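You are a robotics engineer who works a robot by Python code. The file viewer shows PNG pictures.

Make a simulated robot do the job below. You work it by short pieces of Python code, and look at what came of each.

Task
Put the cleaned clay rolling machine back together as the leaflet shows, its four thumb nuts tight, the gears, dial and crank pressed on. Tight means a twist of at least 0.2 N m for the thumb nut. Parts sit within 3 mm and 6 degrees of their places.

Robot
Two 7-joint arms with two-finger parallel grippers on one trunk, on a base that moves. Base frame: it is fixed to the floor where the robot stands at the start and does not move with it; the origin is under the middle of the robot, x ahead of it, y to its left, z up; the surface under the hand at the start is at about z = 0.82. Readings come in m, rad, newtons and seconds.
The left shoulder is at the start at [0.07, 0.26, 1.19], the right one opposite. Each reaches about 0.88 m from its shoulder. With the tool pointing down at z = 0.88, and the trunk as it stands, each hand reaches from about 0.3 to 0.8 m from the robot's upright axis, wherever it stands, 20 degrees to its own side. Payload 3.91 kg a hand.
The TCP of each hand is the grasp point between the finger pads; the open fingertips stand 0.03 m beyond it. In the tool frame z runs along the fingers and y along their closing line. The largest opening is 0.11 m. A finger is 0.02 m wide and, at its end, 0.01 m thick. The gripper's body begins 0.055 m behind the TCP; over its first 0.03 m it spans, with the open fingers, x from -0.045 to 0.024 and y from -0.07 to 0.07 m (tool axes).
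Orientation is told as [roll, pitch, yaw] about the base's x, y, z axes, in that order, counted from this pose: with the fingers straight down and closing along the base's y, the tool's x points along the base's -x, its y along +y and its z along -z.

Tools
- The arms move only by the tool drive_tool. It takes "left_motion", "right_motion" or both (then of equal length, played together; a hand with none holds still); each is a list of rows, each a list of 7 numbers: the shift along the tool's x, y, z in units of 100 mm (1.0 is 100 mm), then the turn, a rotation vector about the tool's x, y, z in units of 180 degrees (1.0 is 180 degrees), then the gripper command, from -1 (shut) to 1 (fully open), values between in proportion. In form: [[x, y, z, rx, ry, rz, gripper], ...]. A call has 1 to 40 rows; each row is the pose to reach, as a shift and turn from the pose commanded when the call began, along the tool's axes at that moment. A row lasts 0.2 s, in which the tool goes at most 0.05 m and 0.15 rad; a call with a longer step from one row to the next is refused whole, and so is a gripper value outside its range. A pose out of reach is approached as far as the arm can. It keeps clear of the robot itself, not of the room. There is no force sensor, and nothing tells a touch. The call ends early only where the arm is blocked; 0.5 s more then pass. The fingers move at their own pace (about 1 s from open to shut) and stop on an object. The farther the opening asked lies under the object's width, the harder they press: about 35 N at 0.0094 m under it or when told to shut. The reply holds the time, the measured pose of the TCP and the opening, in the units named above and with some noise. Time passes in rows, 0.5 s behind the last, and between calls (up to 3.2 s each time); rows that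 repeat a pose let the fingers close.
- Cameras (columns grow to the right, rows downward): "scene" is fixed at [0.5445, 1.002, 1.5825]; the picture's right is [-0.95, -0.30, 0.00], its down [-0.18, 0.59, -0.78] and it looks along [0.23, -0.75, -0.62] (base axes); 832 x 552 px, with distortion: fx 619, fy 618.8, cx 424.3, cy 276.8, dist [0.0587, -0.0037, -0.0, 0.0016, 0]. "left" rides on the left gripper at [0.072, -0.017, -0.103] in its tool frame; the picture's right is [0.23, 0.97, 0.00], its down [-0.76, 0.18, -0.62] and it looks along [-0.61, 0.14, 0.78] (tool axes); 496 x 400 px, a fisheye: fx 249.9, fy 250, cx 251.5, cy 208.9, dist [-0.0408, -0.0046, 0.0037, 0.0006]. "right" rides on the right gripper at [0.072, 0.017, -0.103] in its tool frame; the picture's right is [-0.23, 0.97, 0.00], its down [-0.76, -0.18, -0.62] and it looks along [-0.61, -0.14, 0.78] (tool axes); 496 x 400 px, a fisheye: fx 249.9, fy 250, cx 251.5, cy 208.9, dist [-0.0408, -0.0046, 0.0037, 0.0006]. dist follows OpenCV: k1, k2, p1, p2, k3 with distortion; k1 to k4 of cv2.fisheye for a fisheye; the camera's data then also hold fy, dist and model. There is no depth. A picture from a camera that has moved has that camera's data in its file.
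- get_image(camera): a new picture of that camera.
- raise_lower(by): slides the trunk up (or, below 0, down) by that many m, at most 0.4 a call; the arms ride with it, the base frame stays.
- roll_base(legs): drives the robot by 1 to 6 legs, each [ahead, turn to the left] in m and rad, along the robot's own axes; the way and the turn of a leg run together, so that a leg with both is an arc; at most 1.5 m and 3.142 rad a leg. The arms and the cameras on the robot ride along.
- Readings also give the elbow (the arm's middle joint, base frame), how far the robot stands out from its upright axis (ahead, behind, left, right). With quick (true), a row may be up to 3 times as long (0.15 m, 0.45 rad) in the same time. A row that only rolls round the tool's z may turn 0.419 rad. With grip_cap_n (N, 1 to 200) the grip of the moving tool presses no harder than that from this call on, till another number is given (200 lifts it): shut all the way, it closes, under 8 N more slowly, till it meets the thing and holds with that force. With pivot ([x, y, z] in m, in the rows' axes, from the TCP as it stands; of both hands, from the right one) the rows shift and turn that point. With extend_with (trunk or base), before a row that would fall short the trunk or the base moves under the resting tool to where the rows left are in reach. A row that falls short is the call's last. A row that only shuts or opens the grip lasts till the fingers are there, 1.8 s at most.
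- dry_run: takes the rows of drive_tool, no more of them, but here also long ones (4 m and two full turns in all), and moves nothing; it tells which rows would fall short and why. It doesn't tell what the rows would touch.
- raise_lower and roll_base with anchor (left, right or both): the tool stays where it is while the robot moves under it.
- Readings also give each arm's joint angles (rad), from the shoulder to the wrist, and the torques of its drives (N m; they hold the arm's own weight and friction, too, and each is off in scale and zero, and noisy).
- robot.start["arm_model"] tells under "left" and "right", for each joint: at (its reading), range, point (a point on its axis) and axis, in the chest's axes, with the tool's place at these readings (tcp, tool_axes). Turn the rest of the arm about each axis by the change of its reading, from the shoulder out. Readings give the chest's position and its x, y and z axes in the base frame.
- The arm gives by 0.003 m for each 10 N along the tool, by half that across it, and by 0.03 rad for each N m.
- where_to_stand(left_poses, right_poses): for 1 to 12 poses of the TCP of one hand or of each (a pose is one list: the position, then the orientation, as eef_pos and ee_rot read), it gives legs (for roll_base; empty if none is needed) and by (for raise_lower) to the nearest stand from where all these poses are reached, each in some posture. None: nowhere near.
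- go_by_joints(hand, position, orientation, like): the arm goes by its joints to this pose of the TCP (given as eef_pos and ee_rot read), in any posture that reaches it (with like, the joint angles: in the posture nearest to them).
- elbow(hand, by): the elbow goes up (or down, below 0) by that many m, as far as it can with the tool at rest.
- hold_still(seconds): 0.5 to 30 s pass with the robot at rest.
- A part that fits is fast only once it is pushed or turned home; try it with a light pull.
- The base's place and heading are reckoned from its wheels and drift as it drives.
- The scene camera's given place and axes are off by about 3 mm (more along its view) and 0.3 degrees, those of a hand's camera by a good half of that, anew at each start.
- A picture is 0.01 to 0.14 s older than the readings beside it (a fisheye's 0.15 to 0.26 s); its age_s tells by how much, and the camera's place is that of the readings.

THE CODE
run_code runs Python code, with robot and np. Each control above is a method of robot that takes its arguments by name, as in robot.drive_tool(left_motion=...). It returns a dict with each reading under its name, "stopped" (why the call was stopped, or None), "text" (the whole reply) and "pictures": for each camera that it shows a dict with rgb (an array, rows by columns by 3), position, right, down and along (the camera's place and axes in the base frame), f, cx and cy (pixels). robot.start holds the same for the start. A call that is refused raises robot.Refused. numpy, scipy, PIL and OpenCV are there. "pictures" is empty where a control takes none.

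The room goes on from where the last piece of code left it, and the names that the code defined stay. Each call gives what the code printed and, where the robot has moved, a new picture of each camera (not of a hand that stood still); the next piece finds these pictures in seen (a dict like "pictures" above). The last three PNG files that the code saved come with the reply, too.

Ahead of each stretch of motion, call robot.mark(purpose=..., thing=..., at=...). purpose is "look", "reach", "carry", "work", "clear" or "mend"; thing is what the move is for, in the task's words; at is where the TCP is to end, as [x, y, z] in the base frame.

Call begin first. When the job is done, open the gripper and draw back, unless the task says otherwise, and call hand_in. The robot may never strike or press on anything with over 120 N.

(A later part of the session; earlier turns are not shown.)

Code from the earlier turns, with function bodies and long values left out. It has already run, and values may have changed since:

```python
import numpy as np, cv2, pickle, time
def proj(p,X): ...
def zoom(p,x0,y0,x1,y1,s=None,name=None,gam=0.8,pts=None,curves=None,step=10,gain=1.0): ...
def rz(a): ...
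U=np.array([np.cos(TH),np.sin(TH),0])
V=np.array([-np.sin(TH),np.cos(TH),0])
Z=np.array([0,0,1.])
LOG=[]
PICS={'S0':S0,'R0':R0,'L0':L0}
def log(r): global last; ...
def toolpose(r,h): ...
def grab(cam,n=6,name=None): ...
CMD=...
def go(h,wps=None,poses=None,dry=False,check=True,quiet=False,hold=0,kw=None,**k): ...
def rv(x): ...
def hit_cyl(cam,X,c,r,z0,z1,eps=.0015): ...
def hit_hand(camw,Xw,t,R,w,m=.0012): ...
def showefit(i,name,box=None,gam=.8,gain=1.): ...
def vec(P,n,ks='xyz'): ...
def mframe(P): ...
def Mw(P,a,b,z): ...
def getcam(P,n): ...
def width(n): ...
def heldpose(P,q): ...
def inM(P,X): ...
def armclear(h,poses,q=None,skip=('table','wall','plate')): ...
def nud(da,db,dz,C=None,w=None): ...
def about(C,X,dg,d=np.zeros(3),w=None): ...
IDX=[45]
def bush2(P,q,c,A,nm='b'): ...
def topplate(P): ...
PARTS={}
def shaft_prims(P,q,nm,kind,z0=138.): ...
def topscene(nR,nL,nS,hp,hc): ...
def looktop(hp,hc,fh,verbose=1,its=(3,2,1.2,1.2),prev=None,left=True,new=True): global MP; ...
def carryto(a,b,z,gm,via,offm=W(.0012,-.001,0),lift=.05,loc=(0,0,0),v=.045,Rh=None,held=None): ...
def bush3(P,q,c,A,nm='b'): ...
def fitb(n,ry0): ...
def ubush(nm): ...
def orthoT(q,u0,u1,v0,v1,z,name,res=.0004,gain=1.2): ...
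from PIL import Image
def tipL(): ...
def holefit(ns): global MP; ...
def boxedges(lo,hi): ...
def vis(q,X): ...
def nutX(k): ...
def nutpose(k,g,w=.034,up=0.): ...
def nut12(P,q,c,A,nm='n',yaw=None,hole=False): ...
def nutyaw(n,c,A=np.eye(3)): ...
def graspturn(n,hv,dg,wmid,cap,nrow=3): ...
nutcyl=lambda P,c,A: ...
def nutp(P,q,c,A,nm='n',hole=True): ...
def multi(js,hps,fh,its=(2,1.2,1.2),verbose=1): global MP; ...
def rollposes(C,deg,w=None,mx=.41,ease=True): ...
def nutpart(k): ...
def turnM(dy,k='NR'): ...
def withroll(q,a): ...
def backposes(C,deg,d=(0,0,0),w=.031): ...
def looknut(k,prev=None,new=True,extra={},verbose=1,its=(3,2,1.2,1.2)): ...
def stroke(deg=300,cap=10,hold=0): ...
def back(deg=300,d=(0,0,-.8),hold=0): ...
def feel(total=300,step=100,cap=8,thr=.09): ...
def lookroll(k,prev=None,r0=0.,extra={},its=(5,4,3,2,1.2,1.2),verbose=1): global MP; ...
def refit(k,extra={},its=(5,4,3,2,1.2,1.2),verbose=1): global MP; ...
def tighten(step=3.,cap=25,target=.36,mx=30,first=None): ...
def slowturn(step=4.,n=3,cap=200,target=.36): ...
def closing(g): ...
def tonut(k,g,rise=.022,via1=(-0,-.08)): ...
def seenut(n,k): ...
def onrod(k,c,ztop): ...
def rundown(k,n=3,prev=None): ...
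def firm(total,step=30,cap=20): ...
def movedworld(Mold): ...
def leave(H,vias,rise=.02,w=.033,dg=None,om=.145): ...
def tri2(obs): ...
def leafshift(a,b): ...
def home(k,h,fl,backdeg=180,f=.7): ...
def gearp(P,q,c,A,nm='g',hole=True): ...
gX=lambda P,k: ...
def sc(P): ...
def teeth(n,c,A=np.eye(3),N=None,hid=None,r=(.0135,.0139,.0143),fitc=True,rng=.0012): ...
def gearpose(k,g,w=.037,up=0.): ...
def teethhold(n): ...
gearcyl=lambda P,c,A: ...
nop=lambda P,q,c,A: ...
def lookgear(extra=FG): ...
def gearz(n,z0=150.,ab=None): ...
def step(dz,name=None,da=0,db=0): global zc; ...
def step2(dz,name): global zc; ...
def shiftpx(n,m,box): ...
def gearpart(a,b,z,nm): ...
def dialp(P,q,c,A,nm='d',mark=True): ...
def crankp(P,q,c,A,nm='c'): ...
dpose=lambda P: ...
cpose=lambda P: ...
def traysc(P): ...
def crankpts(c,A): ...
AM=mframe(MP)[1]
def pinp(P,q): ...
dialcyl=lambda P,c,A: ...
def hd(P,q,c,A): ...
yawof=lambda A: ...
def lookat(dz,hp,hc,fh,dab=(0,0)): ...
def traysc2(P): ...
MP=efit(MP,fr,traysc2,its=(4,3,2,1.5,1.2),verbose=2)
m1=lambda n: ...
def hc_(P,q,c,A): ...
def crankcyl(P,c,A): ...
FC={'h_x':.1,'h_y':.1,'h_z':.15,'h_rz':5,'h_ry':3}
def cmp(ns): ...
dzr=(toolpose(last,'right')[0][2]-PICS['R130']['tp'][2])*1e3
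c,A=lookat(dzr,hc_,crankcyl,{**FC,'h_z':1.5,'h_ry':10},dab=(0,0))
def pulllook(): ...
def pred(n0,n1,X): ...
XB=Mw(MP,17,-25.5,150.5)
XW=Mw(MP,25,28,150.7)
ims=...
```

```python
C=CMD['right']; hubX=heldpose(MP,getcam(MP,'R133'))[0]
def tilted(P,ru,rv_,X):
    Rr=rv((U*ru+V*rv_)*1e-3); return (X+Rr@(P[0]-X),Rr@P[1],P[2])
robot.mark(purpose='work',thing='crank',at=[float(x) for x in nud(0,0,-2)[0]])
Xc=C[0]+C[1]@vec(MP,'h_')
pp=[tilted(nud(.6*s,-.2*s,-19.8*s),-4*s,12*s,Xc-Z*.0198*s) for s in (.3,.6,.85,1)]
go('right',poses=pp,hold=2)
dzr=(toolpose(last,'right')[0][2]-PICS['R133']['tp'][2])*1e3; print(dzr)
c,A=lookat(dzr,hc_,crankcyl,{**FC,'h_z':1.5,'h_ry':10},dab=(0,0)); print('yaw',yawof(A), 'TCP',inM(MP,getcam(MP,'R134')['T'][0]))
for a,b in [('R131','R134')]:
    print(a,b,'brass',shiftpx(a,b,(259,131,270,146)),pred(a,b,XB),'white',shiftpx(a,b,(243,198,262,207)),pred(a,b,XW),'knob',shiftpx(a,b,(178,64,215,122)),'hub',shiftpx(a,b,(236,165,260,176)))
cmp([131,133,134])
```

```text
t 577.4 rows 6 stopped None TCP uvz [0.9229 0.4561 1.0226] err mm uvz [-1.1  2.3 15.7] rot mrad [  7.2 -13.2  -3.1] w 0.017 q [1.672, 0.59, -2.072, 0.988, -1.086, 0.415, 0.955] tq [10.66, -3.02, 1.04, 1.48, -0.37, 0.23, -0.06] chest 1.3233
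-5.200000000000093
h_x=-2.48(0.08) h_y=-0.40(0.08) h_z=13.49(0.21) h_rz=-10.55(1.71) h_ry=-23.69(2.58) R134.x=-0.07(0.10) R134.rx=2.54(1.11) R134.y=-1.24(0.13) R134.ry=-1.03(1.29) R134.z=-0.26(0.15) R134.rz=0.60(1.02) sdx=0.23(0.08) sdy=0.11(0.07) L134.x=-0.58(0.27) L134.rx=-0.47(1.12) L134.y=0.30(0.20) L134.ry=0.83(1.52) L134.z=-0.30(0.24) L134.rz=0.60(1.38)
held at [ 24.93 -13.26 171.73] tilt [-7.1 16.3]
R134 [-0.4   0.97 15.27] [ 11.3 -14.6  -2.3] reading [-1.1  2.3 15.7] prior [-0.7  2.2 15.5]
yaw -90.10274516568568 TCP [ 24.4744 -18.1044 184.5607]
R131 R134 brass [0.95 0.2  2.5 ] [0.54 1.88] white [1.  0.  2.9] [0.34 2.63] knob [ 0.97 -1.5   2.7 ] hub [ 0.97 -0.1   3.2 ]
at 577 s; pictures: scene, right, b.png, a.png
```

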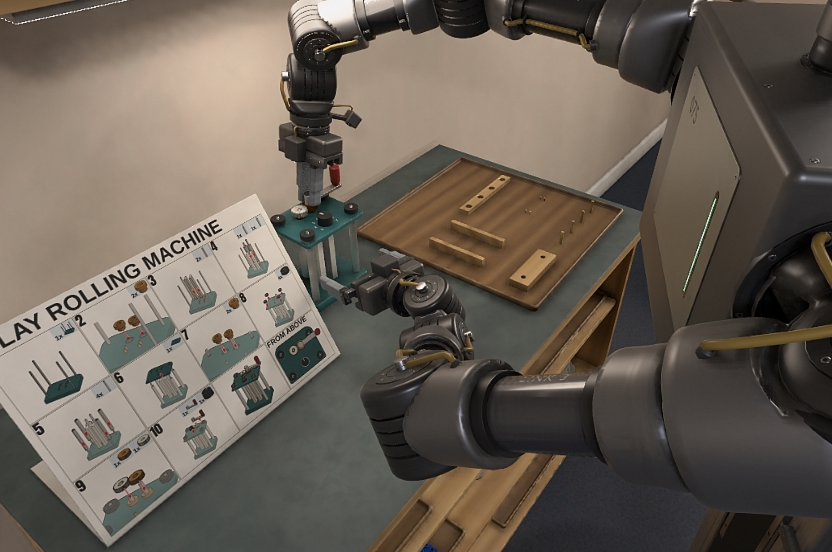

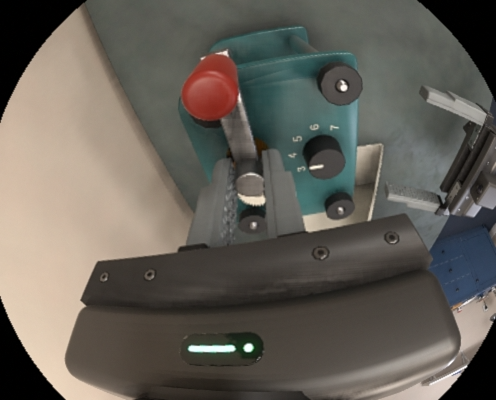

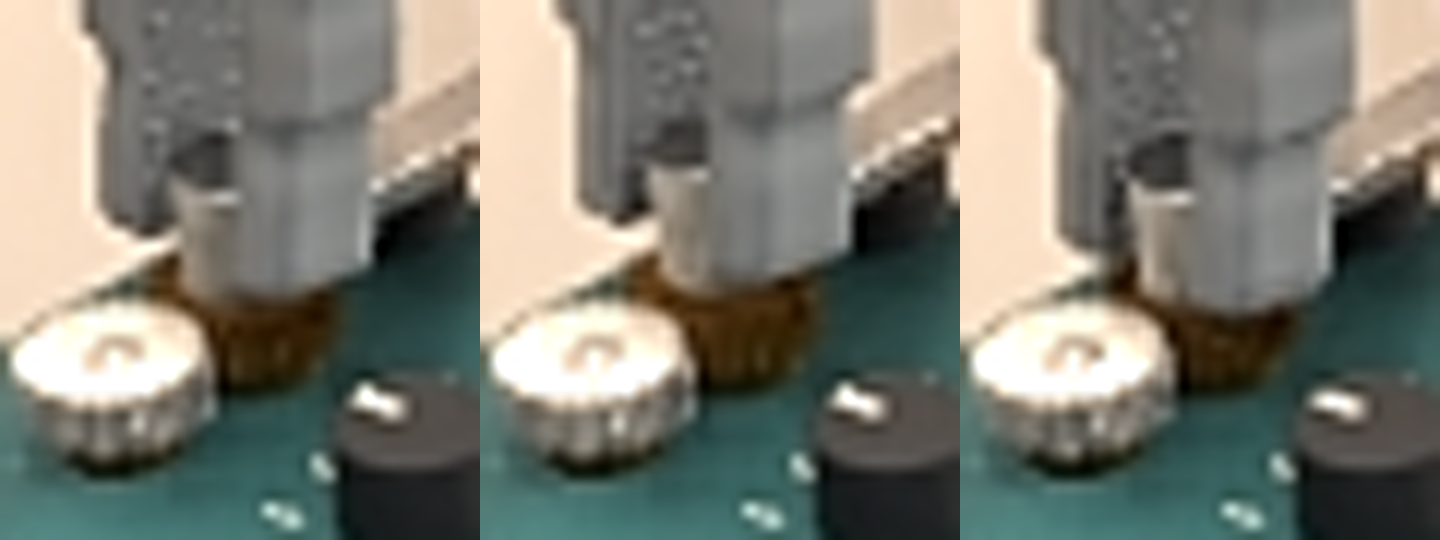

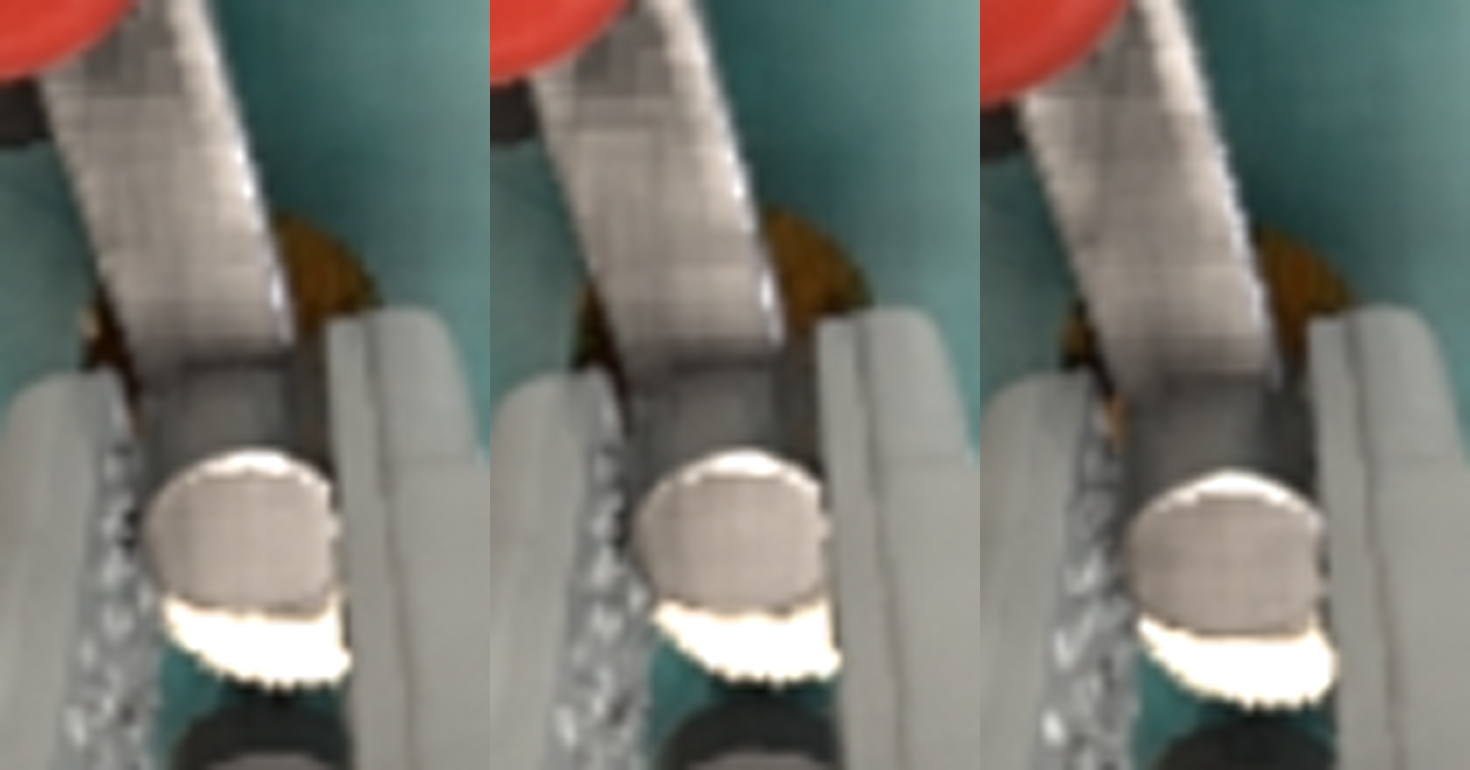

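```python
def alignto(n,ref,box):
    x0,y0,x1,y1=box; a=cv2.cvtColor(PICS[ref]['f32'].astype(np.float32),cv2.COLOR_RGB2GRAY); b=cv2.cvtColor(PICS[n]['f32'].astype(np.float32),cv2.COLOR_RGB2GRAY)
    m=np.zeros(a.shape,np.uint8); m[y0:y1,x0:x1]=255; Wm=np.eye(2,3,dtype=np.float32)
    cc,Wm=cv2.findTransformECC(a,b,Wm,cv2.MOTION_AFFINE,(3,200,1e-6),m,3)
    return cv2.warpAffine(PICS[n]['f32'].astype(np.float32),Wm,a.shape[::-1],flags=cv2.INTER_CUBIC+cv2.WARP_INVERSE_MAP)
ns=['L116','L119','L125','L128','L129','L131','L132','LX133']
ims=[]
for n in ns:
    o=alignto(n,'L132',(195,20,310,110)); o=cv2.resize(np.clip(o[40:75,240:290]*1.8,0,255).astype(np.uint8),None,fx=8,fy=8,interpolation=cv2.INTER_CUBIC); o=np.ascontiguousarray(o); cv2.putText(o,n,(5,270),0,.6,(255,255,0),1); cv2.line(o,(0,130),(20,130),(255,255,0),1); ims.append(o)
Image.fromarray(np.vstack([np.hstack(ims[:4]),np.hstack(ims[4:])])).save('a.png')
for n in ns:
    o=alignto(n,'L132',(195,20,310,110)); print(n,np.round(o[48:66,254:257,1].mean(1)).astype(int))
```

```text
L116 [48 48 48 45 38 30 30 38 52 63 65 61 61 67 73 79 85 91]
L119 [46 46 47 45 40 30 28 35 47 55 56 54 56 64 72 78 84 93]
L125 [47 48 49 47 40 31 30 39 53 62 60 58 61 69 76 82 90 99]
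L128 [43 44 44 41 35 29 29 38 50 57 56 53 56 62 70 76 81 87]
L129 [45 45 47 45 39 31 31 40 53 61 58 54 57 65 73 77 83 93]
L131 [46 46 46 43 36 31 34 46 58 65 62 58 60 65 72 80 88 95]
L132 [47 47 49 46 39 31 30 39 54 64 63 59 60 65 71 77 86 94]
LX133 [47 48 49 46 40 32 32 41 54 63 61 56 59 68 76 81 87 94]
at 577 s; pictures: a.png
```

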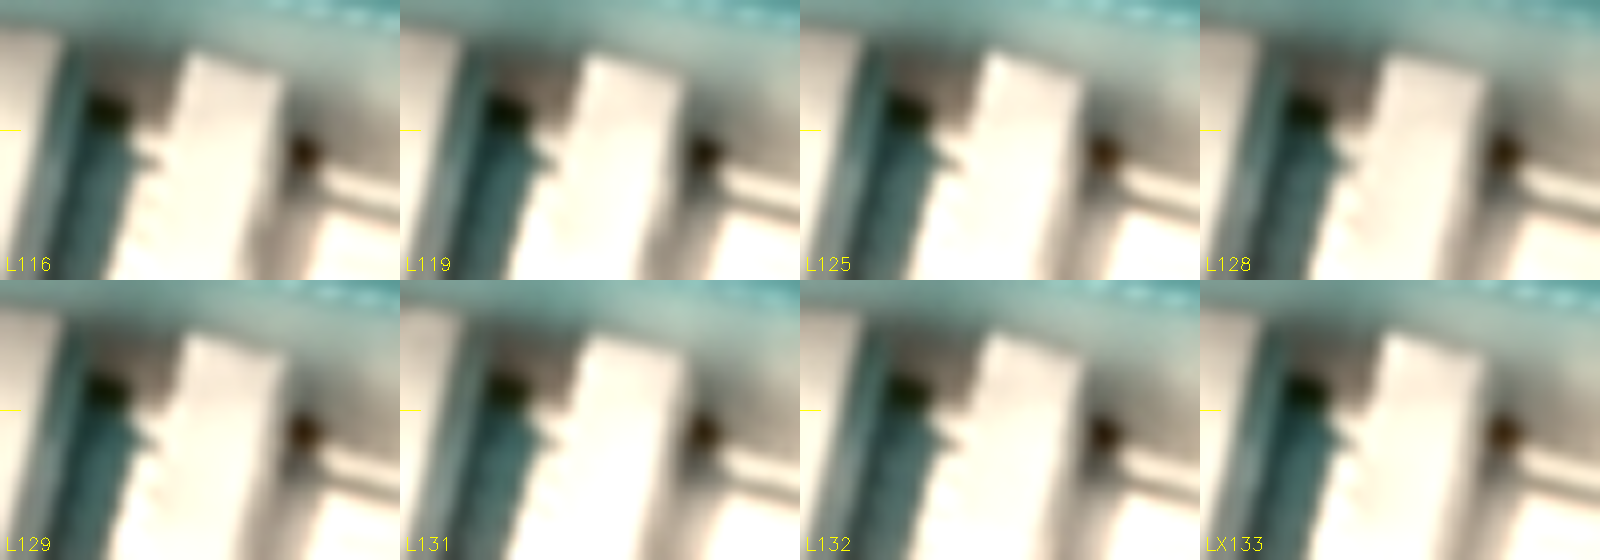

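```python
tipX=Mw(MP,25.2,-14,163)
cand=[]
for n,p in PICS.items():
    if p['cam']=='scene' or n+'.x' not in MP or not n[1:].isdigit() or n[0] not in 'RL': continue
    j=int(n[1:])
    if j<60 or j>124: continue
    q=getcam(MP,n); uv=proj(q,tipX); d=np.linalg.norm(q['position']-tipX)
    if not (25<uv[0]<470 and 25<uv[1]<225): continue
    if hit_hand(q['position'],tipX[None],*q['T'],width(n),.004)[0]: continue
    v=AM.T@(q['position']-tipX); cand.append((n,round(d,3),round(np.degrees(np.arctan2(v[1],v[0]))),round(np.degrees(np.arcsin(v[2]/d))),uv))
print([c_[:4] for c_ in cand])
sel=[]; 
for c_ in sorted(cand,key=lambda x:x[1]):
    if all(abs((c_[2]-s[2]+180)%360-180)>10 or abs(c_[3]-s[3])>10 for s in sel): sel.append(c_)
sel=sorted(sel,key=lambda x:x[2])[:15]; ims=[]
for n,d,az,el,uv in sel:
    hw=250*.016/d; Mx=np.float32([[2*hw/300,0,uv[0]-hw],[0,2*hw/300,uv[1]-hw]])
    o=cv2.warpAffine(PICS[n]['f32'].astype(np.float32),Mx,(300,300),flags=cv2.INTER_CUBIC+cv2.WARP_INVERSE_MAP); o=np.ascontiguousarray((255*(np.clip(o,0,255)/255)**.75).astype(np.uint8)); cv2.putText(o,'%s az%d el%d'%(n,az,el),(5,15),0,.5,(255,255,0),1); ims.append(o)
while len(ims)%5: ims.append(np.zeros_like(ims[0]))
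Image.fromarray(np.vstack([np.hstack(ims[i:i+5]) for i in range(0,len(ims),5)])).save('a.png')
```

```text
[('R60', np.float64(0.178), 138, 41), ('L60', np.float64(0.315), 168, -19), ('R61', np.float64(0.167), 139, 36), ('L61', np.float64(0.315), 168, -19), ('R62', np.float64(0.135), -100, 52), ('L62', np.float64(0.316), 168, -19), ('R63', np.float64(0.122), -100, 47), ('L63', np.float64(0.316), 168, -19), ('R64', np.float64(0.118), -101, 45), ('L64', np.float64(0.317), 168, -18), ('R65', np.float64(0.119), -101, 45), ('L65', np.float64(0.316), 168, -19), ('R66', np.float64(0.119), -100, 45), ('L66', np.float64(0.316), 168, -19), ('R67', np.float64(0.164), -98, 47), ('L67', np.float64(0.315), 168, -19), ('R68', np.float64(0.163), -97, 46), ('L68', np.float64(0.315), 168, -19), ('R69', np.float64(0.156), -97, 44), ('L69', np.float64(0.315), 168, -19), ('R70', np.float64(0.142), -98, 38), ('L70', np.float64(0.315), 168, -19), ('R71', np.float64(0.137), -97, 35), ('L71', np.float64(0.315), 168, -19), ('R72', np.float64(0.138), -97, 36), ('L72', np.float64(0.315), 168, -19), ('R73', np.float64(0.163), 160, 54), ('L73', np.float64(0.316), 168, -19), ('R74', np.float64(0.161), 161, 53), ('L74', np.float64(0.316), 168, -19), ('R75', np.float64(0.156), 161, 52), ('L75', np.float64(0.316), 168, -19), ('R76', np.float64(0.154), 161, 51), ('L76', np.float64(0.316), 168, -19), ('R77', np.float64(0.151), 161, 51), ('L77', np.float64(0.316), 168, -19), ('R78', np.float64(0.151), 161, 50), ('L78', np.float64(0.316), 168, -18), ('R79', np.float64(0.118), -49, 84), ('L79', np.float64(0.316), 168, -19), ('L80', np.float64(0.315), 168, -18), ('R81', np.float64(0.151), 162, 50), ('L81', np.float64(0.316), 168, -18), ('R82', np.float64(0.148), 162, 49), ('L82', np.float64(0.316), 168, -18),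 ('L83', np.float64(0.316), 168, -18), ('L84', np.float64(0.316), 168, -18), ('L85', np.float64(0.316), 168, -18), ('L86', np.float64(0.317), 168, -18), ('L87', np.float64(0.316), 168, -18), ('L88', np.float64(0.317), 168, -18), ('L89', np.float64(0.316), 168, -18), ('L90', np.float64(0.317), 168, -18), ('L91', np.float64(0.317), 168, -18), ('L92', np.float64(0.316), 168, -18), ('L93', np.float64(0.317), 168, -18), ('R94', np.float64(0.122), 5, 67), ('L94', np.float64(0.318), 168, -18), ('R95', np.float64(0.116), 173, 76), ('L95', np.float64(0.317), 168, -18), ('R96', np.float64(0.121), 161, 69), ('L96', np.float64(0.317), 168, -18), ('L97', np.float64(0.316), 168, -18), ('L98', np.float64(0.316), 168, -18), ('L99', np.float64(0.316), 168, -18), ('L100', np.float64(0.316), 168, -18), ('L101', np.float64(0.316), 168, -18), ('R102', np.float64(0.135), -175, 56), ('L102', np.float64(0.317), 168, -18), ('R103', np.float64(0.134), 95, 74), ('L103', np.float64(0.316), 168, -18), ('R104', np.float64(0.122), 94, 73), ('L104', np.float64(0.316), 168, -18), ('R105', np.float64(0.121), 97, 73), ('L105', np.float64(0.317), 168, -18), ('R106', np.float64(0.12), 95, 73), ('L106', np.float64(0.317), 168, -18), ('L107', np.float64(0.316), 168, -18), ('R108', np.float64(0.166), -103, 62), ('L108', np.float64(0.316), 168, -18), ('R109', np.float64(0.159), -103, 61), ('L109', np.float64(0.316), 168, -18), ('R110', np.float64(0.145), -103, 58), ('L110', np.float64(0.316), 168, -18), ('R111', np.float64(0.14), -103, 56), ('L111', np.float64(0.317), 168, -18), ('R112', np.float64(0.14), -102, 57), ('L112', np.float64(0.317), 168, -18), ('R113', np.float64(0.136), -102, 56), ('L113', np.float64(0.318), 168, -18), ('R114', np.float64(0.142), -102, 57), ('L114', np.float64(0.316), 168, -18), ('R115',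 np.float64(0.136), -102, 56), ('L115', np.float64(0.317), 168, -18), ('R116', np.float64(0.138), -102, 57), ('L116', np.float64(0.316), 168, -19), ('R117', np.float64(0.137), -105, 62), ('L117', np.float64(0.316), 168, -18), ('R118', np.float64(0.13), -104, 59), ('L118', np.float64(0.316), 168, -18), ('R119', np.float64(0.125), -105, 59), ('L119', np.float64(0.318), 168, -18), ('L120', np.float64(0.316), 168, -18), ('L121', np.float64(0.316), 168, -18), ('L122', np.float64(0.316), 168, -18), ('L123', np.float64(0.317), 168, -18), ('L124', np.float64(0.316), 168, -18)]
at 577 s; pictures: a.png
```

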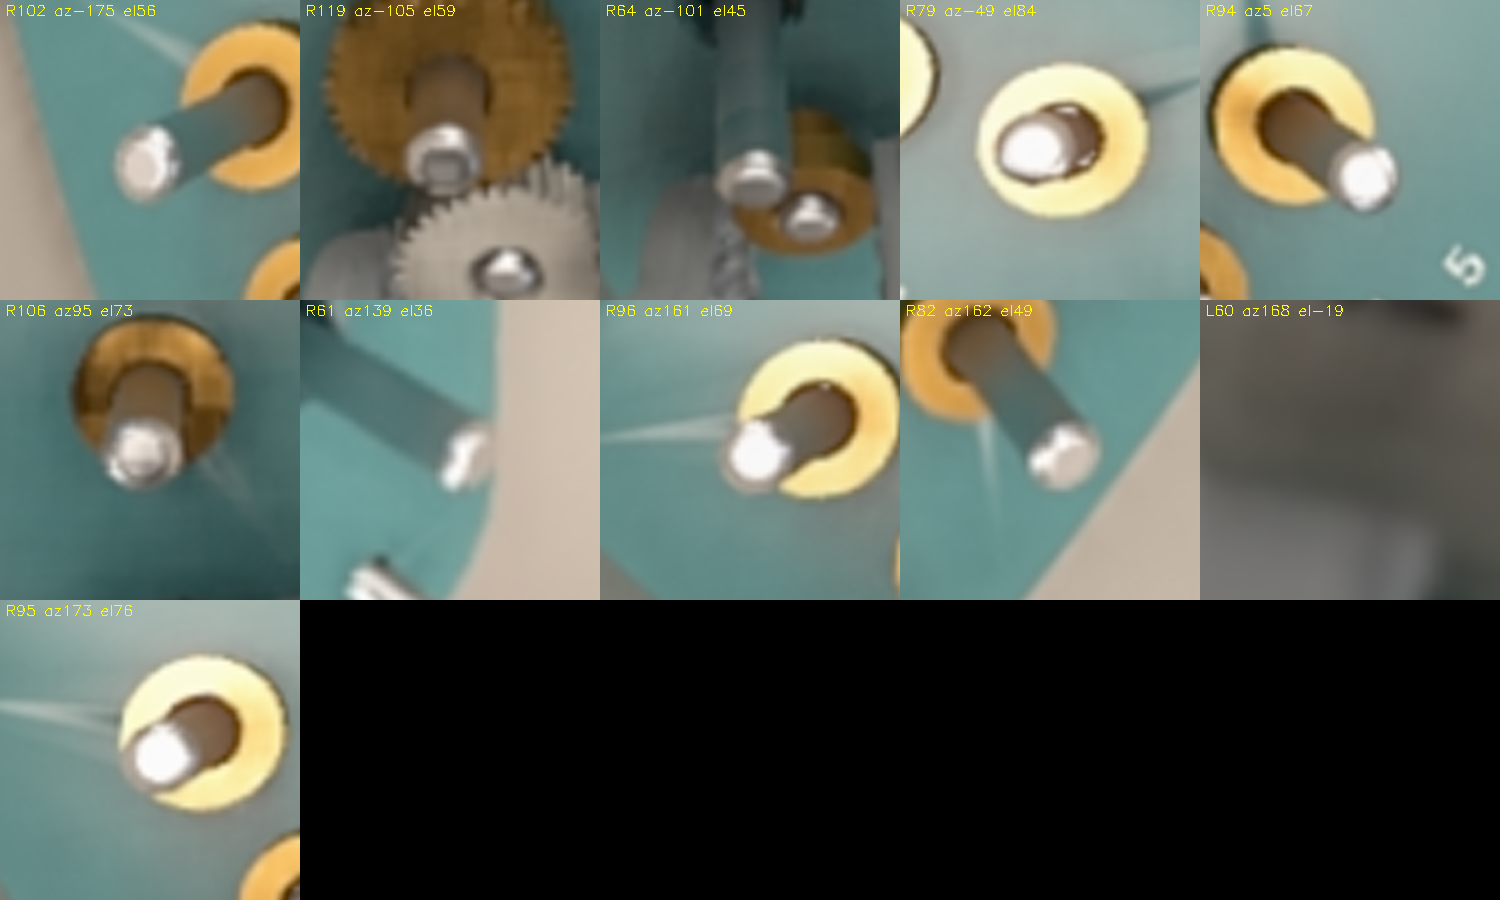

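```python
C=CMD['right']; Xc=C[0]+C[1]@vec(MP,'h_')
robot.mark(purpose='work',thing='crank',at=[float(x) for x in nud(0,0,16)[0]])
pp=[tilted(nud(-.4*s,.5*s,16.6*s),5*s,-13*s,Xc+Z*.0166*s) for s in (.4,.72,.9,1)]
go('right',poses=pp,hold=2)
def rollerlift():
    n='LT%d'%len(LOG); grab('left',8,n); o=alignto(n,'L132',(195,20,310,110)); pf=o[48:66,254:257,1].mean(1); print(n,np.round(pf).astype(int))
    i=np.argmin(pf); lo=pf[i]; hi=pf[i:i+6].max(); k=i+np.argmax(pf[i:]>(lo+hi)/2); e=k-1+((lo+hi)/2-pf[k-1])/(pf[k]-pf[k-1]); print('roller foot edge',round(e,2),'(rest 7.5)'); return e
dzr=(toolpose(last,'right')[0][2]-PICS['R134']['tp'][2])*1e3; print(dzr)
c,A=lookat(dzr,hc_,crankcyl,{**FC,'h_z':.5,'h_ry':10},dab=(0,0)); rollerlift()
for a,b in [('R134','R135')]:
    print(a,b,'brass',shiftpx(a,b,(260,134,270,147)),pred(a,b,XB),'white',shiftpx(a,b,(243,200,262,210)),pred(a,b,XW))
```

```text
t 578.9 rows 6 stopped None TCP uvz [0.9232 0.4545 1.0229] err mm uvz [-0.3  0.3 -0.5] rot mrad [ 3.4  2.7 -3.6] w 0.0169 q [1.681, 0.604, -2.063, 1.016, -1.098, 0.403, 0.962] tq [25.43, -1.88, 5.78, -2.09, -0.05, 0.35, -0.06] chest 1.3246
0.29999999999996696
h_x=-2.49(0.08) h_y=-0.40(0.08) h_z=13.30(0.20) h_rz=-10.45(1.67) h_ry=-23.26(2.37) R135.x=-0.69(0.10) R135.rx=1.88(1.11) R135.y=-0.98(0.13) R135.ry=-0.32(1.26) R135.z=0.25(0.15) R135.rz=0.61(1.08) sdx=0.21(0.08) sdy=0.11(0.07) L135.x=-0.48(0.26) L135.rx=0.32(1.13) L135.y=-0.40(0.20) L135.ry=0.34(1.52) L135.z=0.10(0.23) L135.rz=-0.00(1.38)
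held at [ 24.14 -14.33 172.44] tilt [-2.4 18.8]
R135 [-0.62 -0.47 -0.76] [ 3.5  3.2 -1.8] reading [-0.3  0.3 -0.5] prior [-0.3  0.7 -1. ]
LT243 [46 47 48 46 38 30 30 40 53 59 57 54 58 66 72 78 85 95]
roller foot edge 7.33 (rest 7.5)
R134 R135 brass [ 0.98 -0.1  -0.  ] [-1.12  1.23] white [ 1.  -1.2  0.6] [-0.95  0.79]
at 579 s; pictures: scene
```

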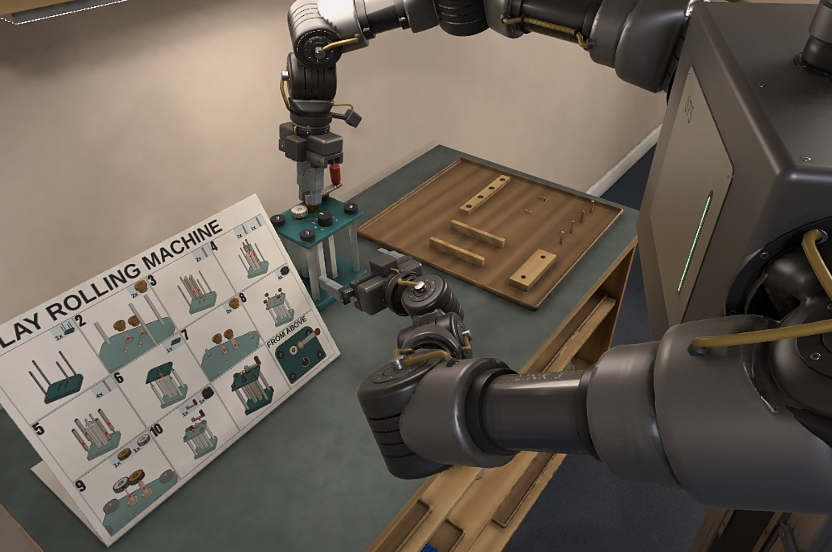

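```python
go('right',poses=[nud(.4,0,1.4)],hold=2)
dzr=(toolpose(last,'right')[0][2]-PICS['R135']['tp'][2])*1e3; print(dzr)
c,A=lookat(.8,hc_,crankcyl,{**FC,'h_z':.3,'h_ry':5},dab=(0,0)); rollerlift()
for a,b in [('R135','R136')]:
    print(a,b,'brass',shiftpx(a,b,(260,134,270,147)),pred(a,b,XB),'white',shiftpx(a,b,(243,200,262,210)),pred(a,b,XW))
cmp([134,135,136])
```

```text
t 579.6 rows 3 stopped None TCP uvz [0.9238 0.4538 1.0254] err mm uvz [-0.1 -0.4  0.6] rot mrad [ 3.4  2.7 -3.6] w 0.0169 q [1.684, 0.604, -2.063, 1.014, -1.1, 0.405, 0.96] tq [24.96, -1.74, 5.99, -1.78, 0.03, 0.24, -0.07] chest 1.3247
2.5000000000001688
h_x=-2.49(0.08) h_y=-0.41(0.08) h_z=13.25(0.17) h_rz=-12.07(1.70) h_ry=-22.49(2.18) R136.x=-0.44(0.10) R136.rx=1.89(1.09) R136.y=-1.04(0.13) R136.ry=-0.83(1.24) R136.z=0.22(0.15) R136.rz=0.95(0.98) sdx=0.23(0.08) sdy=0.11(0.07) L136.x=-0.49(0.27) L136.rx=0.41(1.14) L136.y=-0.30(0.20) L136.ry=0.29(1.51) L136.z=0.21(0.24) L136.rz=0.03(1.37)
held at [ 24.93 -14.65 174.66] tilt [-2.3 17.2]
R136 [-0.25 -0.8   0.01] [ 4.3  3.3 -2.2] reading [-0.1 -0.4  0.6] prior [-0.2  0.3 -0.2]
LT244 [45 46 47 45 38 30 29 39 52 59 57 55 58 66 72 77 84 94]
roller foot edge 7.38 (rest 7.5)
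R135 R136 brass [ 0.97 -0.1  -1.7 ] [ 1.15 -1.83] white [ 0.99  1.2  -2.  ] [ 0.92 -2.11]
at 580 s; pictures: scene, b.png, a.png
```

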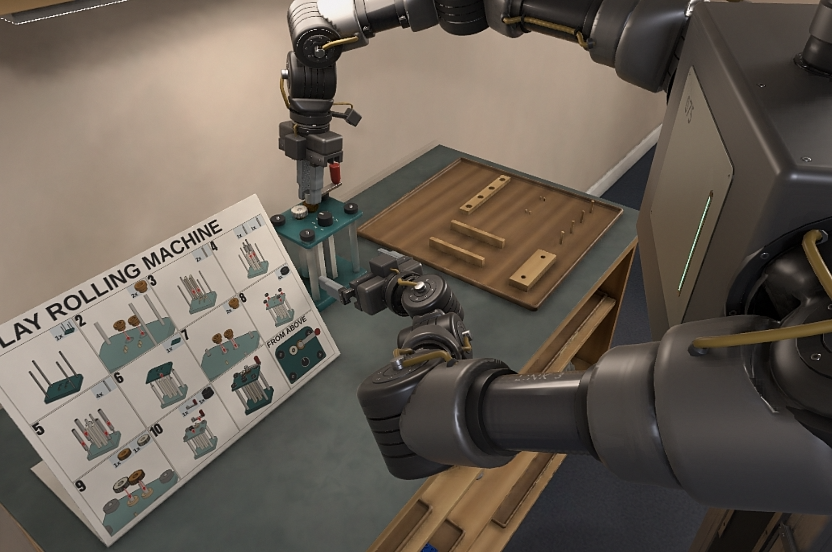

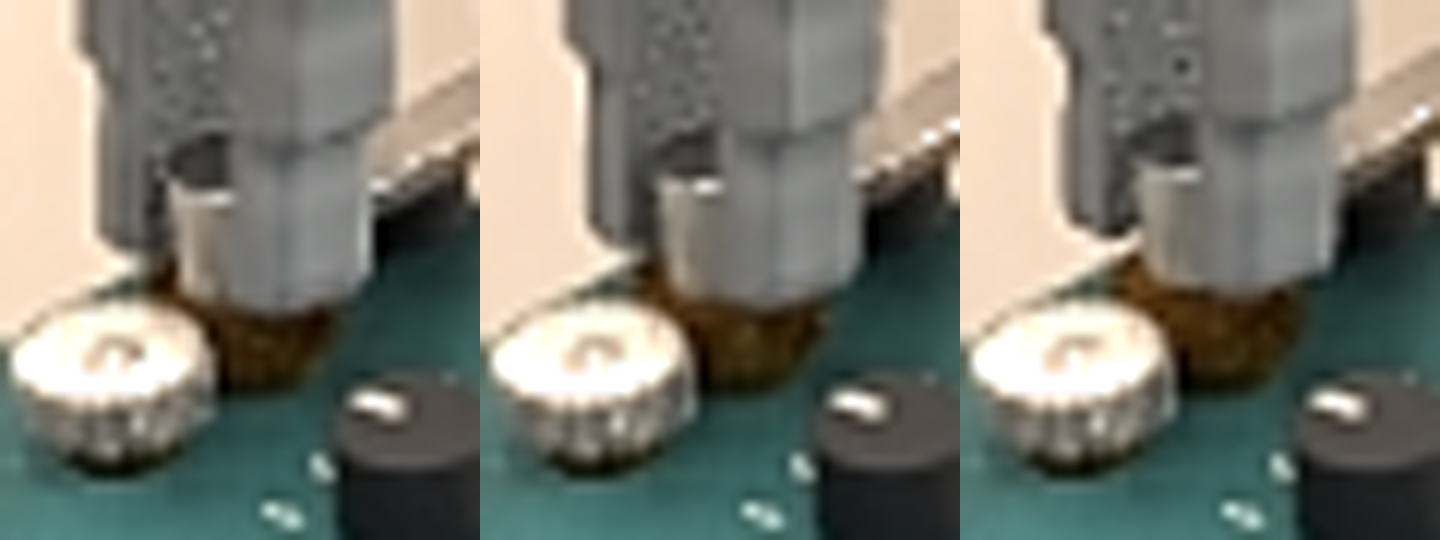

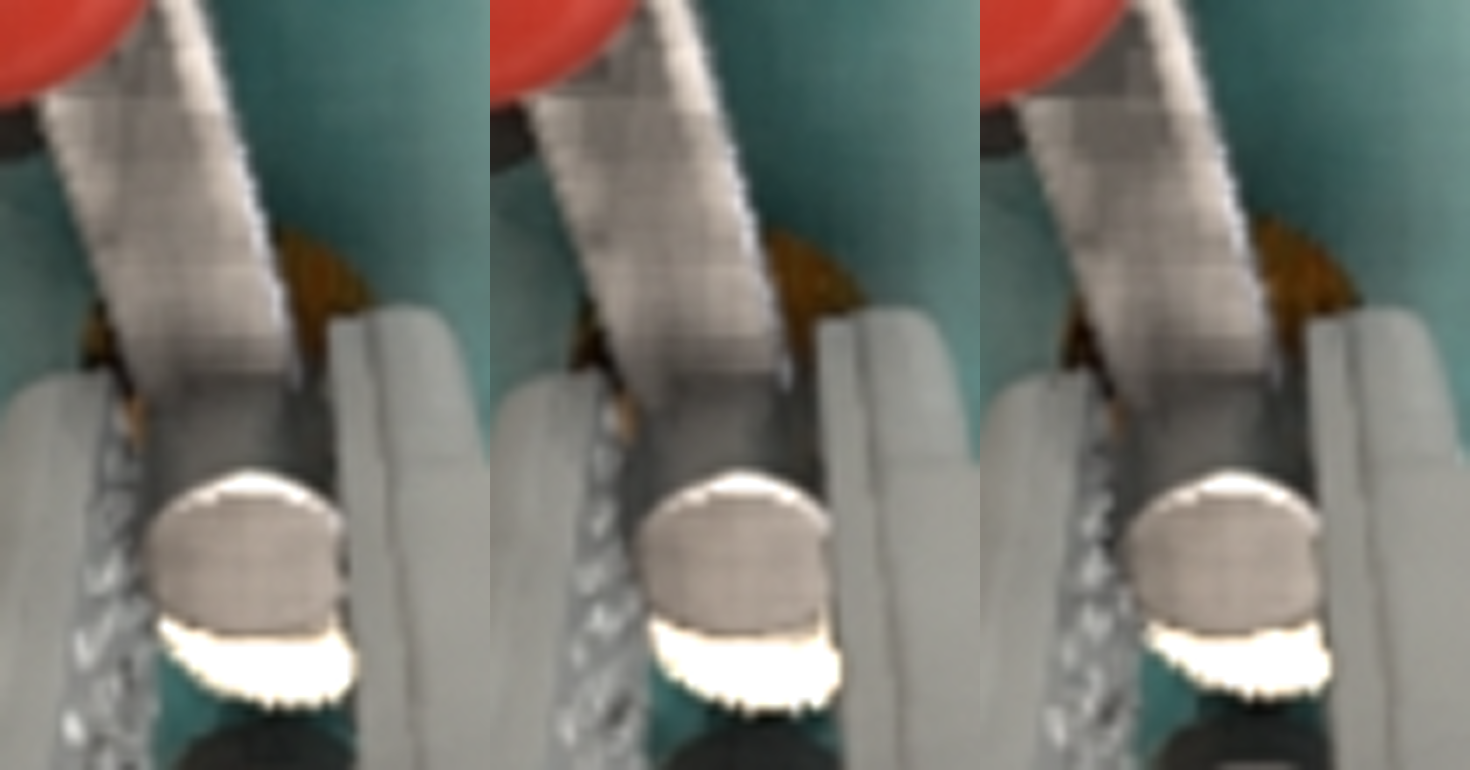

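```python
grab('right',30,'RX136'); grab('scene',40,'SX136')
zoom(PICS['RX136'],220,120,280,165,name='a.png',gain=2.2)
zoom(PICS['SX136'],288,192,325,222,name='b.png',gain=2.2)
```

```text
at 580 s; pictures: a.png, b.png
```

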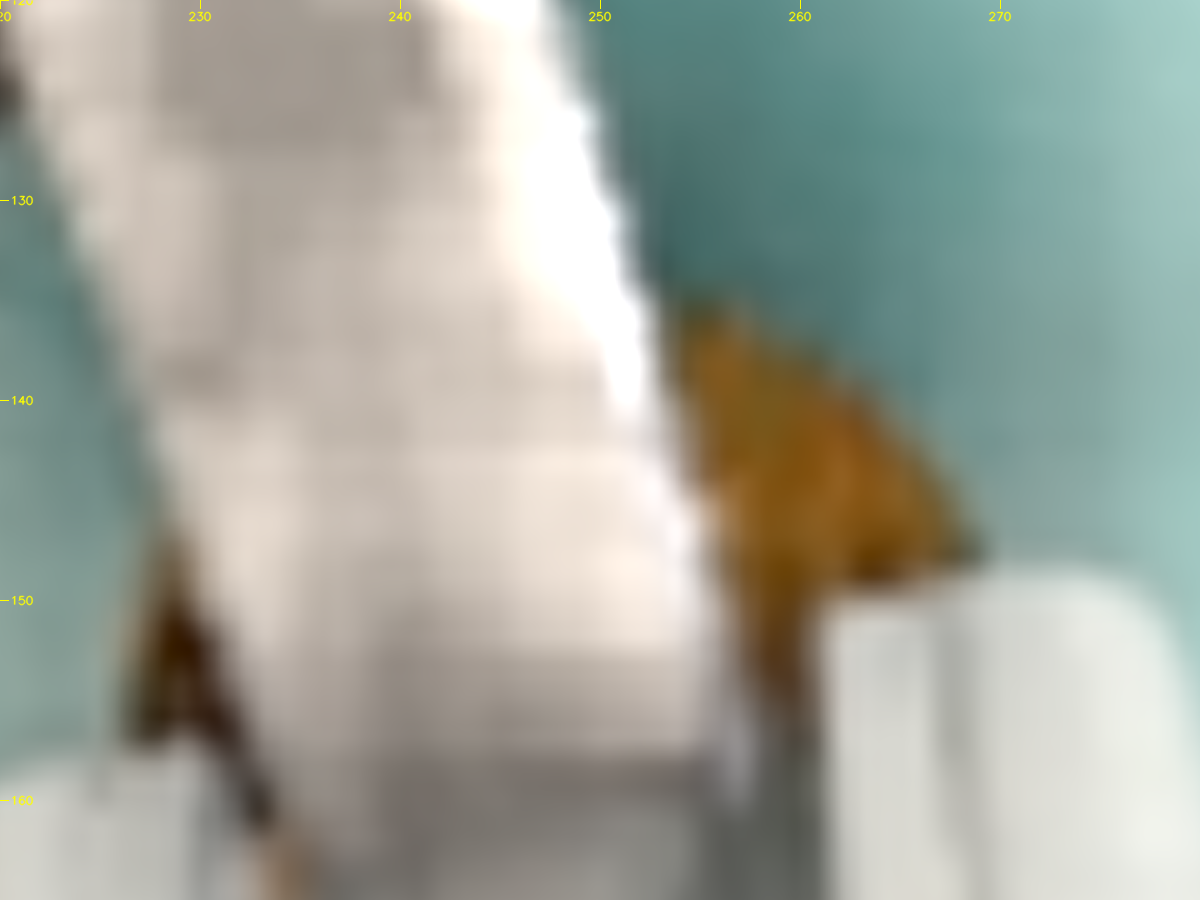

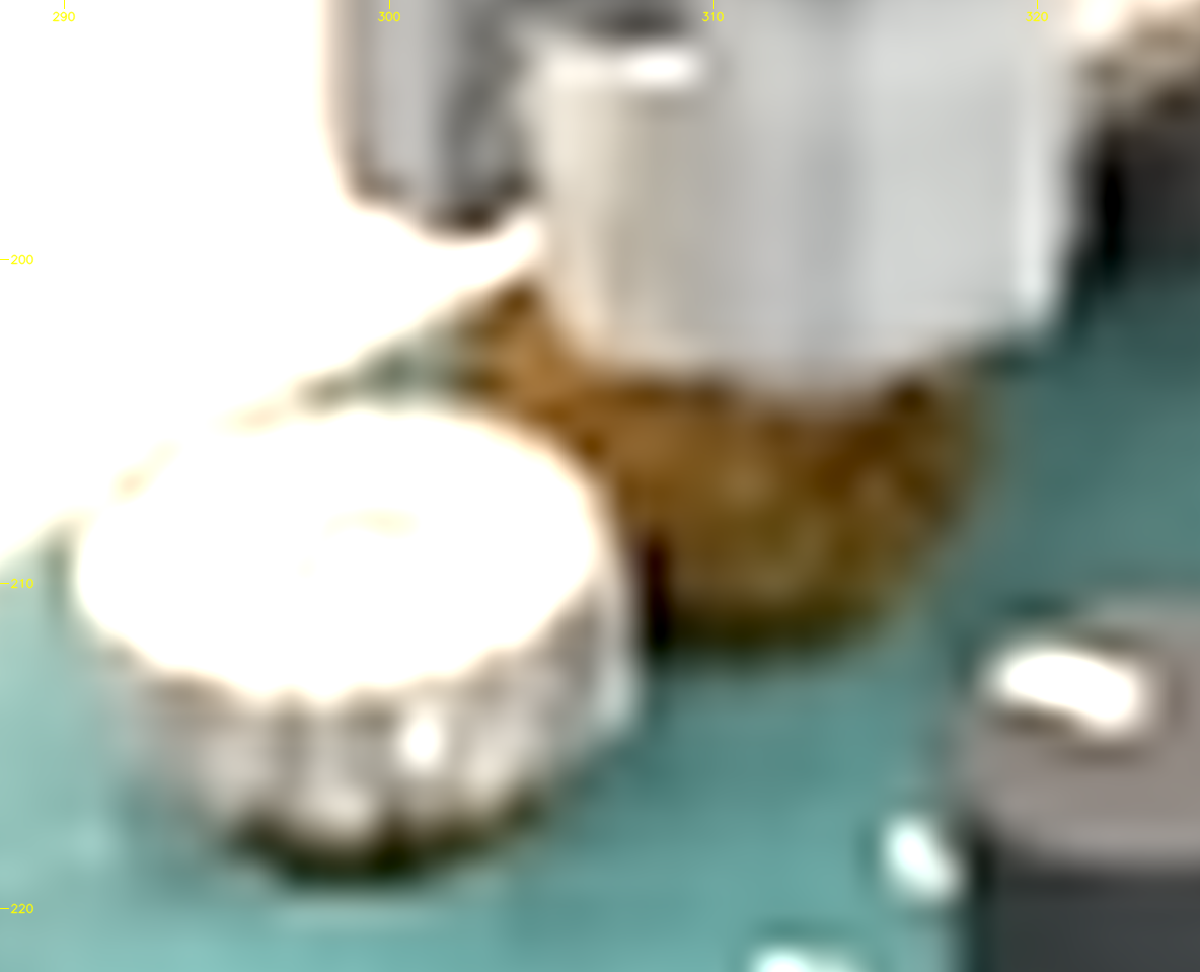

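```python
def brassphase(n,ab=(25.2,-14.0),fitc=False):
    q=getcam(MP,n); c=Mw(MP,ab[0],ab[1],150.6)
    cc,Ac=CRK(n); cy=crankcyl(MP,cc,Ac) if cc is not None else []
    def hid(X):
        h=np.zeros(len(X),bool)
        for (x,r_,z0,z1) in cy+[(Mw(MP,25.3,-14.2,167.5),.0048,Mw(MP,0,0,151)[2],Mw(MP,0,0,167.7)[2])]: h|=hit_cyl(q['position'],X,x,r_+.0005,z0,z1)
        return h|(np.linalg.norm(X-Mw(MP,24.8,14,150.6),axis=1)<.017)
    d,ph,s,_=teeth(n,c,AM,36,hid=hid,fitc=fitc); print(n,np.round(d,2),'phase',round(ph,2),'strength',round(s,3)); return ph
CRK=lambda n:(None,None)
for n in ['R117','R118','R119']: brassphase(n,(25.4,-14.2)); brassphase(n,(25.4,-14.2),True)
def CRK(n):
    P=dict(MP); P['h_z']=16.6 if int(n[1:])<134 else 13.3; return heldpose(P,getcam(MP,n))
for n in ['R125','R126','R127','R129','R136']: brassphase(n,(25.4,-14.2))
```

```text
R117 [0. 0.] phase 1.88 strength 0.03
R117 [ 0.15 -0.35] phase 1.29 strength 0.036
R118 [0. 0.] phase 1.59 strength 0.04
R118 [ 0.1  -0.25] phase 1.45 strength 0.045
R119 [0. 0.] phase 1.76 strength 0.041
R119 [ 0.15 -0.35] phase 1.45 strength 0.05
R125 [0. 0.] phase 1.98 strength 0.039
R126 [0. 0.] phase 2.14 strength 0.024
R127 [0. 0.] phase 9.73 strength 0.018
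R129 [0. 0.] phase 2.52 strength 0.005
R136 [0. 0.] phase 9.76 strength 0.006
at 580 s; pictures: none, as the robot has not moved
```

```python
C=CMD['right']; cH_,A_=heldpose(MP,getcam(MP,'R136')); t_=getcam(MP,'R136')['T'][0]; Xc=C[0]+(cH_-t_)
def tw(dg,dz,da=0,db=0): return about(C,Xc,dg,AM@np.array([da,db,dz])*1e-3)
robot.mark(purpose='work',thing='crank',at=[float(x) for x in tw(0,-3)[0]])
go('right',poses=[tw(-4.5,-1,.2,.4),tw(-4.5,-6,.3,.4),tw(-4.5,-10.5,.5,.3),tw(-4.5,-13.5,.6,.2)],hold=1)
go('right',poses=[tw(-4.5,-8,.4,.3),tw(-4.5,-4.3,.2,.4),tw(-2.25,-4.3,.2,.4),tw(0,-4.3,.2,.4)],hold=2)
dzr=(toolpose(last,'right')[0][2]-PICS['R136']['tp'][2])*1e3; print(dzr)
c,A=lookat(-2.5,hc_,crankcyl,{**FC,'h_z':.4,'h_ry':5,'h_rz':40},dab=(0,0)); print('yaw',yawof(A))
print(shiftpx('R135','R137',(260,134,270,147)))
```

```text
t 580.7 rows 5 stopped None TCP uvz [0.9238 0.454  1.0222] err mm uvz [-0.3 -0.5 10.9] rot mrad [ 6.9 -3.8 -0.1] w 0.0169 q [1.665, 0.607, -2.033, 1.011, -1.098, 0.374, 1.028] tq [15.09, -2.09, 2.59, 0.47, -0.13, 0.02, -0.02] chest 1.3248
t 582.0 rows 6 stopped None TCP uvz [0.9242 0.4541 1.0216] err mm uvz [ 0.1 -0.5  1.1] rot mrad [ 6.2 -1.3  1.7] w 0.0169 q [1.674, 0.604, -2.053, 1.005, -1.1, 0.398, 0.949] tq [23.13, -1.88, 5.19, -1.62, 0.02, 0.21, -0.09] chest 1.3237
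-3.8000000000000256
h_x=-2.49(0.08) h_y=-0.41(0.08) h_z=13.30(0.19) h_rz=-12.07(1.81) h_ry=-22.05(2.21) R137.x=1.11(0.10) R137.rx=0.20(1.10) R137.y=-0.12(0.13) R137.ry=0.03(1.30) R137.z=0.51(0.16) R137.rz=-4.79(1.08) sdx=0.20(0.08) sdy=0.11(0.07) L137.x=-0.51(0.27) L137.rx=0.33(1.17) L137.y=0.35(0.20) L137.ry=0.55(1.54) L137.z=-0.07(0.24) L137.rz=0.44(1.41)
held at [ 25.49 -13.49 172.05] tilt [-6.5 15.6]
R137 [ 0.08 -0.08  1.73] [ 5.4 -1.  -2.7] reading [ 0.1 -0.5  1.1] prior [-1.  -0.3  1.2]
yaw -90.21281105623558
[ 0.97  1.5  -0.  ]
at 582 s; pictures: scene
```

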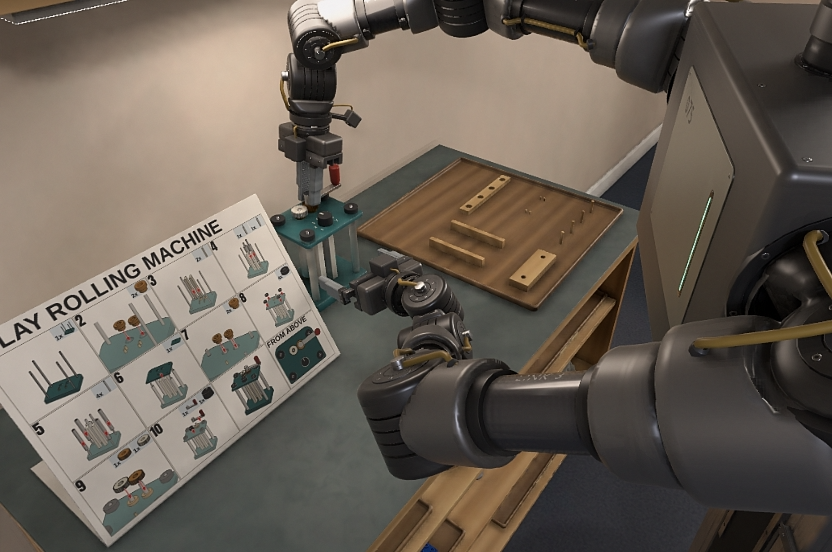

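```python
cK,AK=c.copy(),A.copy(); MP.update(Ka=inM(MP,c)[0],Kb=inM(MP,c)[1],Kz=inM(MP,c)[2],Kyaw=-np.pi/2*1e3,Krx=0.,Kry=-15.)
kpose=lambda P:(Mw(P,P['Ka'],P['Kb'],P['Kz']),mframe(P)[1]@rz(P['Kyaw']*1e-3)@rv(np.array([P['Krx'],P['Kry'],0])*1e-3))
PARTS['crank']=(lambda P,q:{k:v for k,v in crankp(P,q,*kpose(P)).items()},lambda P:crankcyl(P,*kpose(P)))
p0=nud(0,0,0,w=.032); p1=nud(0,0,13,w=.032); p2=nud(0,0,27,w=.032)
print(armclear('right',[p0,p1,p2]))
robot.mark(purpose='clear',thing='crank',at=[float(x) for x in p2[0]])
go('right',poses=[p0,p1,p2],hold=2)
KF={'Ka':1,'Kb':1,'Kz':1,'Kyaw':30,'Krx':10,'Kry':15}
lookat(25.5,None,None,KF); grab('right',25,'RX138'); PICS['RX138']['posefrom']='R138'
CRK=lambda n:kpose(MP)
brassphase('R138',(25.4,-14.0)); brassphase('RX138',(25.4,-14.0)); brassphase('RX138',(25.4,-14.0),True)
showefit(0,'a.png',(150,20,380,230),gain=1.1)
zoom(PICS['RX138'],215,110,290,185,name='b.png',gain=1.6)
```

```text
{'shelf': (21.3, 1, 2), 'qend': [1.72, 0.61, -2.05, 1.02, -1.14, 0.41, 0.95], 'ikerr': np.float64(0.0)}
t 583.6 rows 5 stopped None TCP uvz [0.924  0.4537 1.0465] err mm uvz [-0.1 -0.9 -1. ] rot mrad [ 6.2 -1.3  2.7] w 0.0321 q [1.721, 0.614, -2.042, 1.03, -1.143, 0.405, 0.949] tq [24.94, -1.79, 5.96, -1.88, -0.06, 0.3, -0.08] chest 1.3234
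Ka=25.41(0.14) Kb=-16.13(0.16) Kz=171.23(0.22) Kyaw=-1595.26(3.56) Krx=6.58(6.43) Kry=10.18(4.05) R138.x=-0.14(0.12) R138.rx=2.75(1.12) R138.y=-0.41(0.13) R138.ry=-0.74(1.28) R138.z=0.39(0.16) R138.rz=1.03(0.95) sdx=0.19(0.07) sdy=0.07(0.07) L138.x=-1.16(0.27) L138.rx=0.26(1.15) L138.y=0.26(0.20) L138.ry=0.37(1.55) L138.z=0.32(0.24) L138.rz=0.10(1.39)
R138 [-0.35 -0.81 -0.5 ] [ 9.  -1.1  2.7] reading [-0.1 -0.9 -1. ] prior [-0.3 -0.4 -0.9]
R138 [0. 0.] phase 6.81 strength 0.029
RX138 [0. 0.] phase 6.82 strength 0.028
RX138 [ 0.25 -1.2 ] phase 2.06 strength 0.032
at 584 s; pictures: scene, right, a.png, b.png
```

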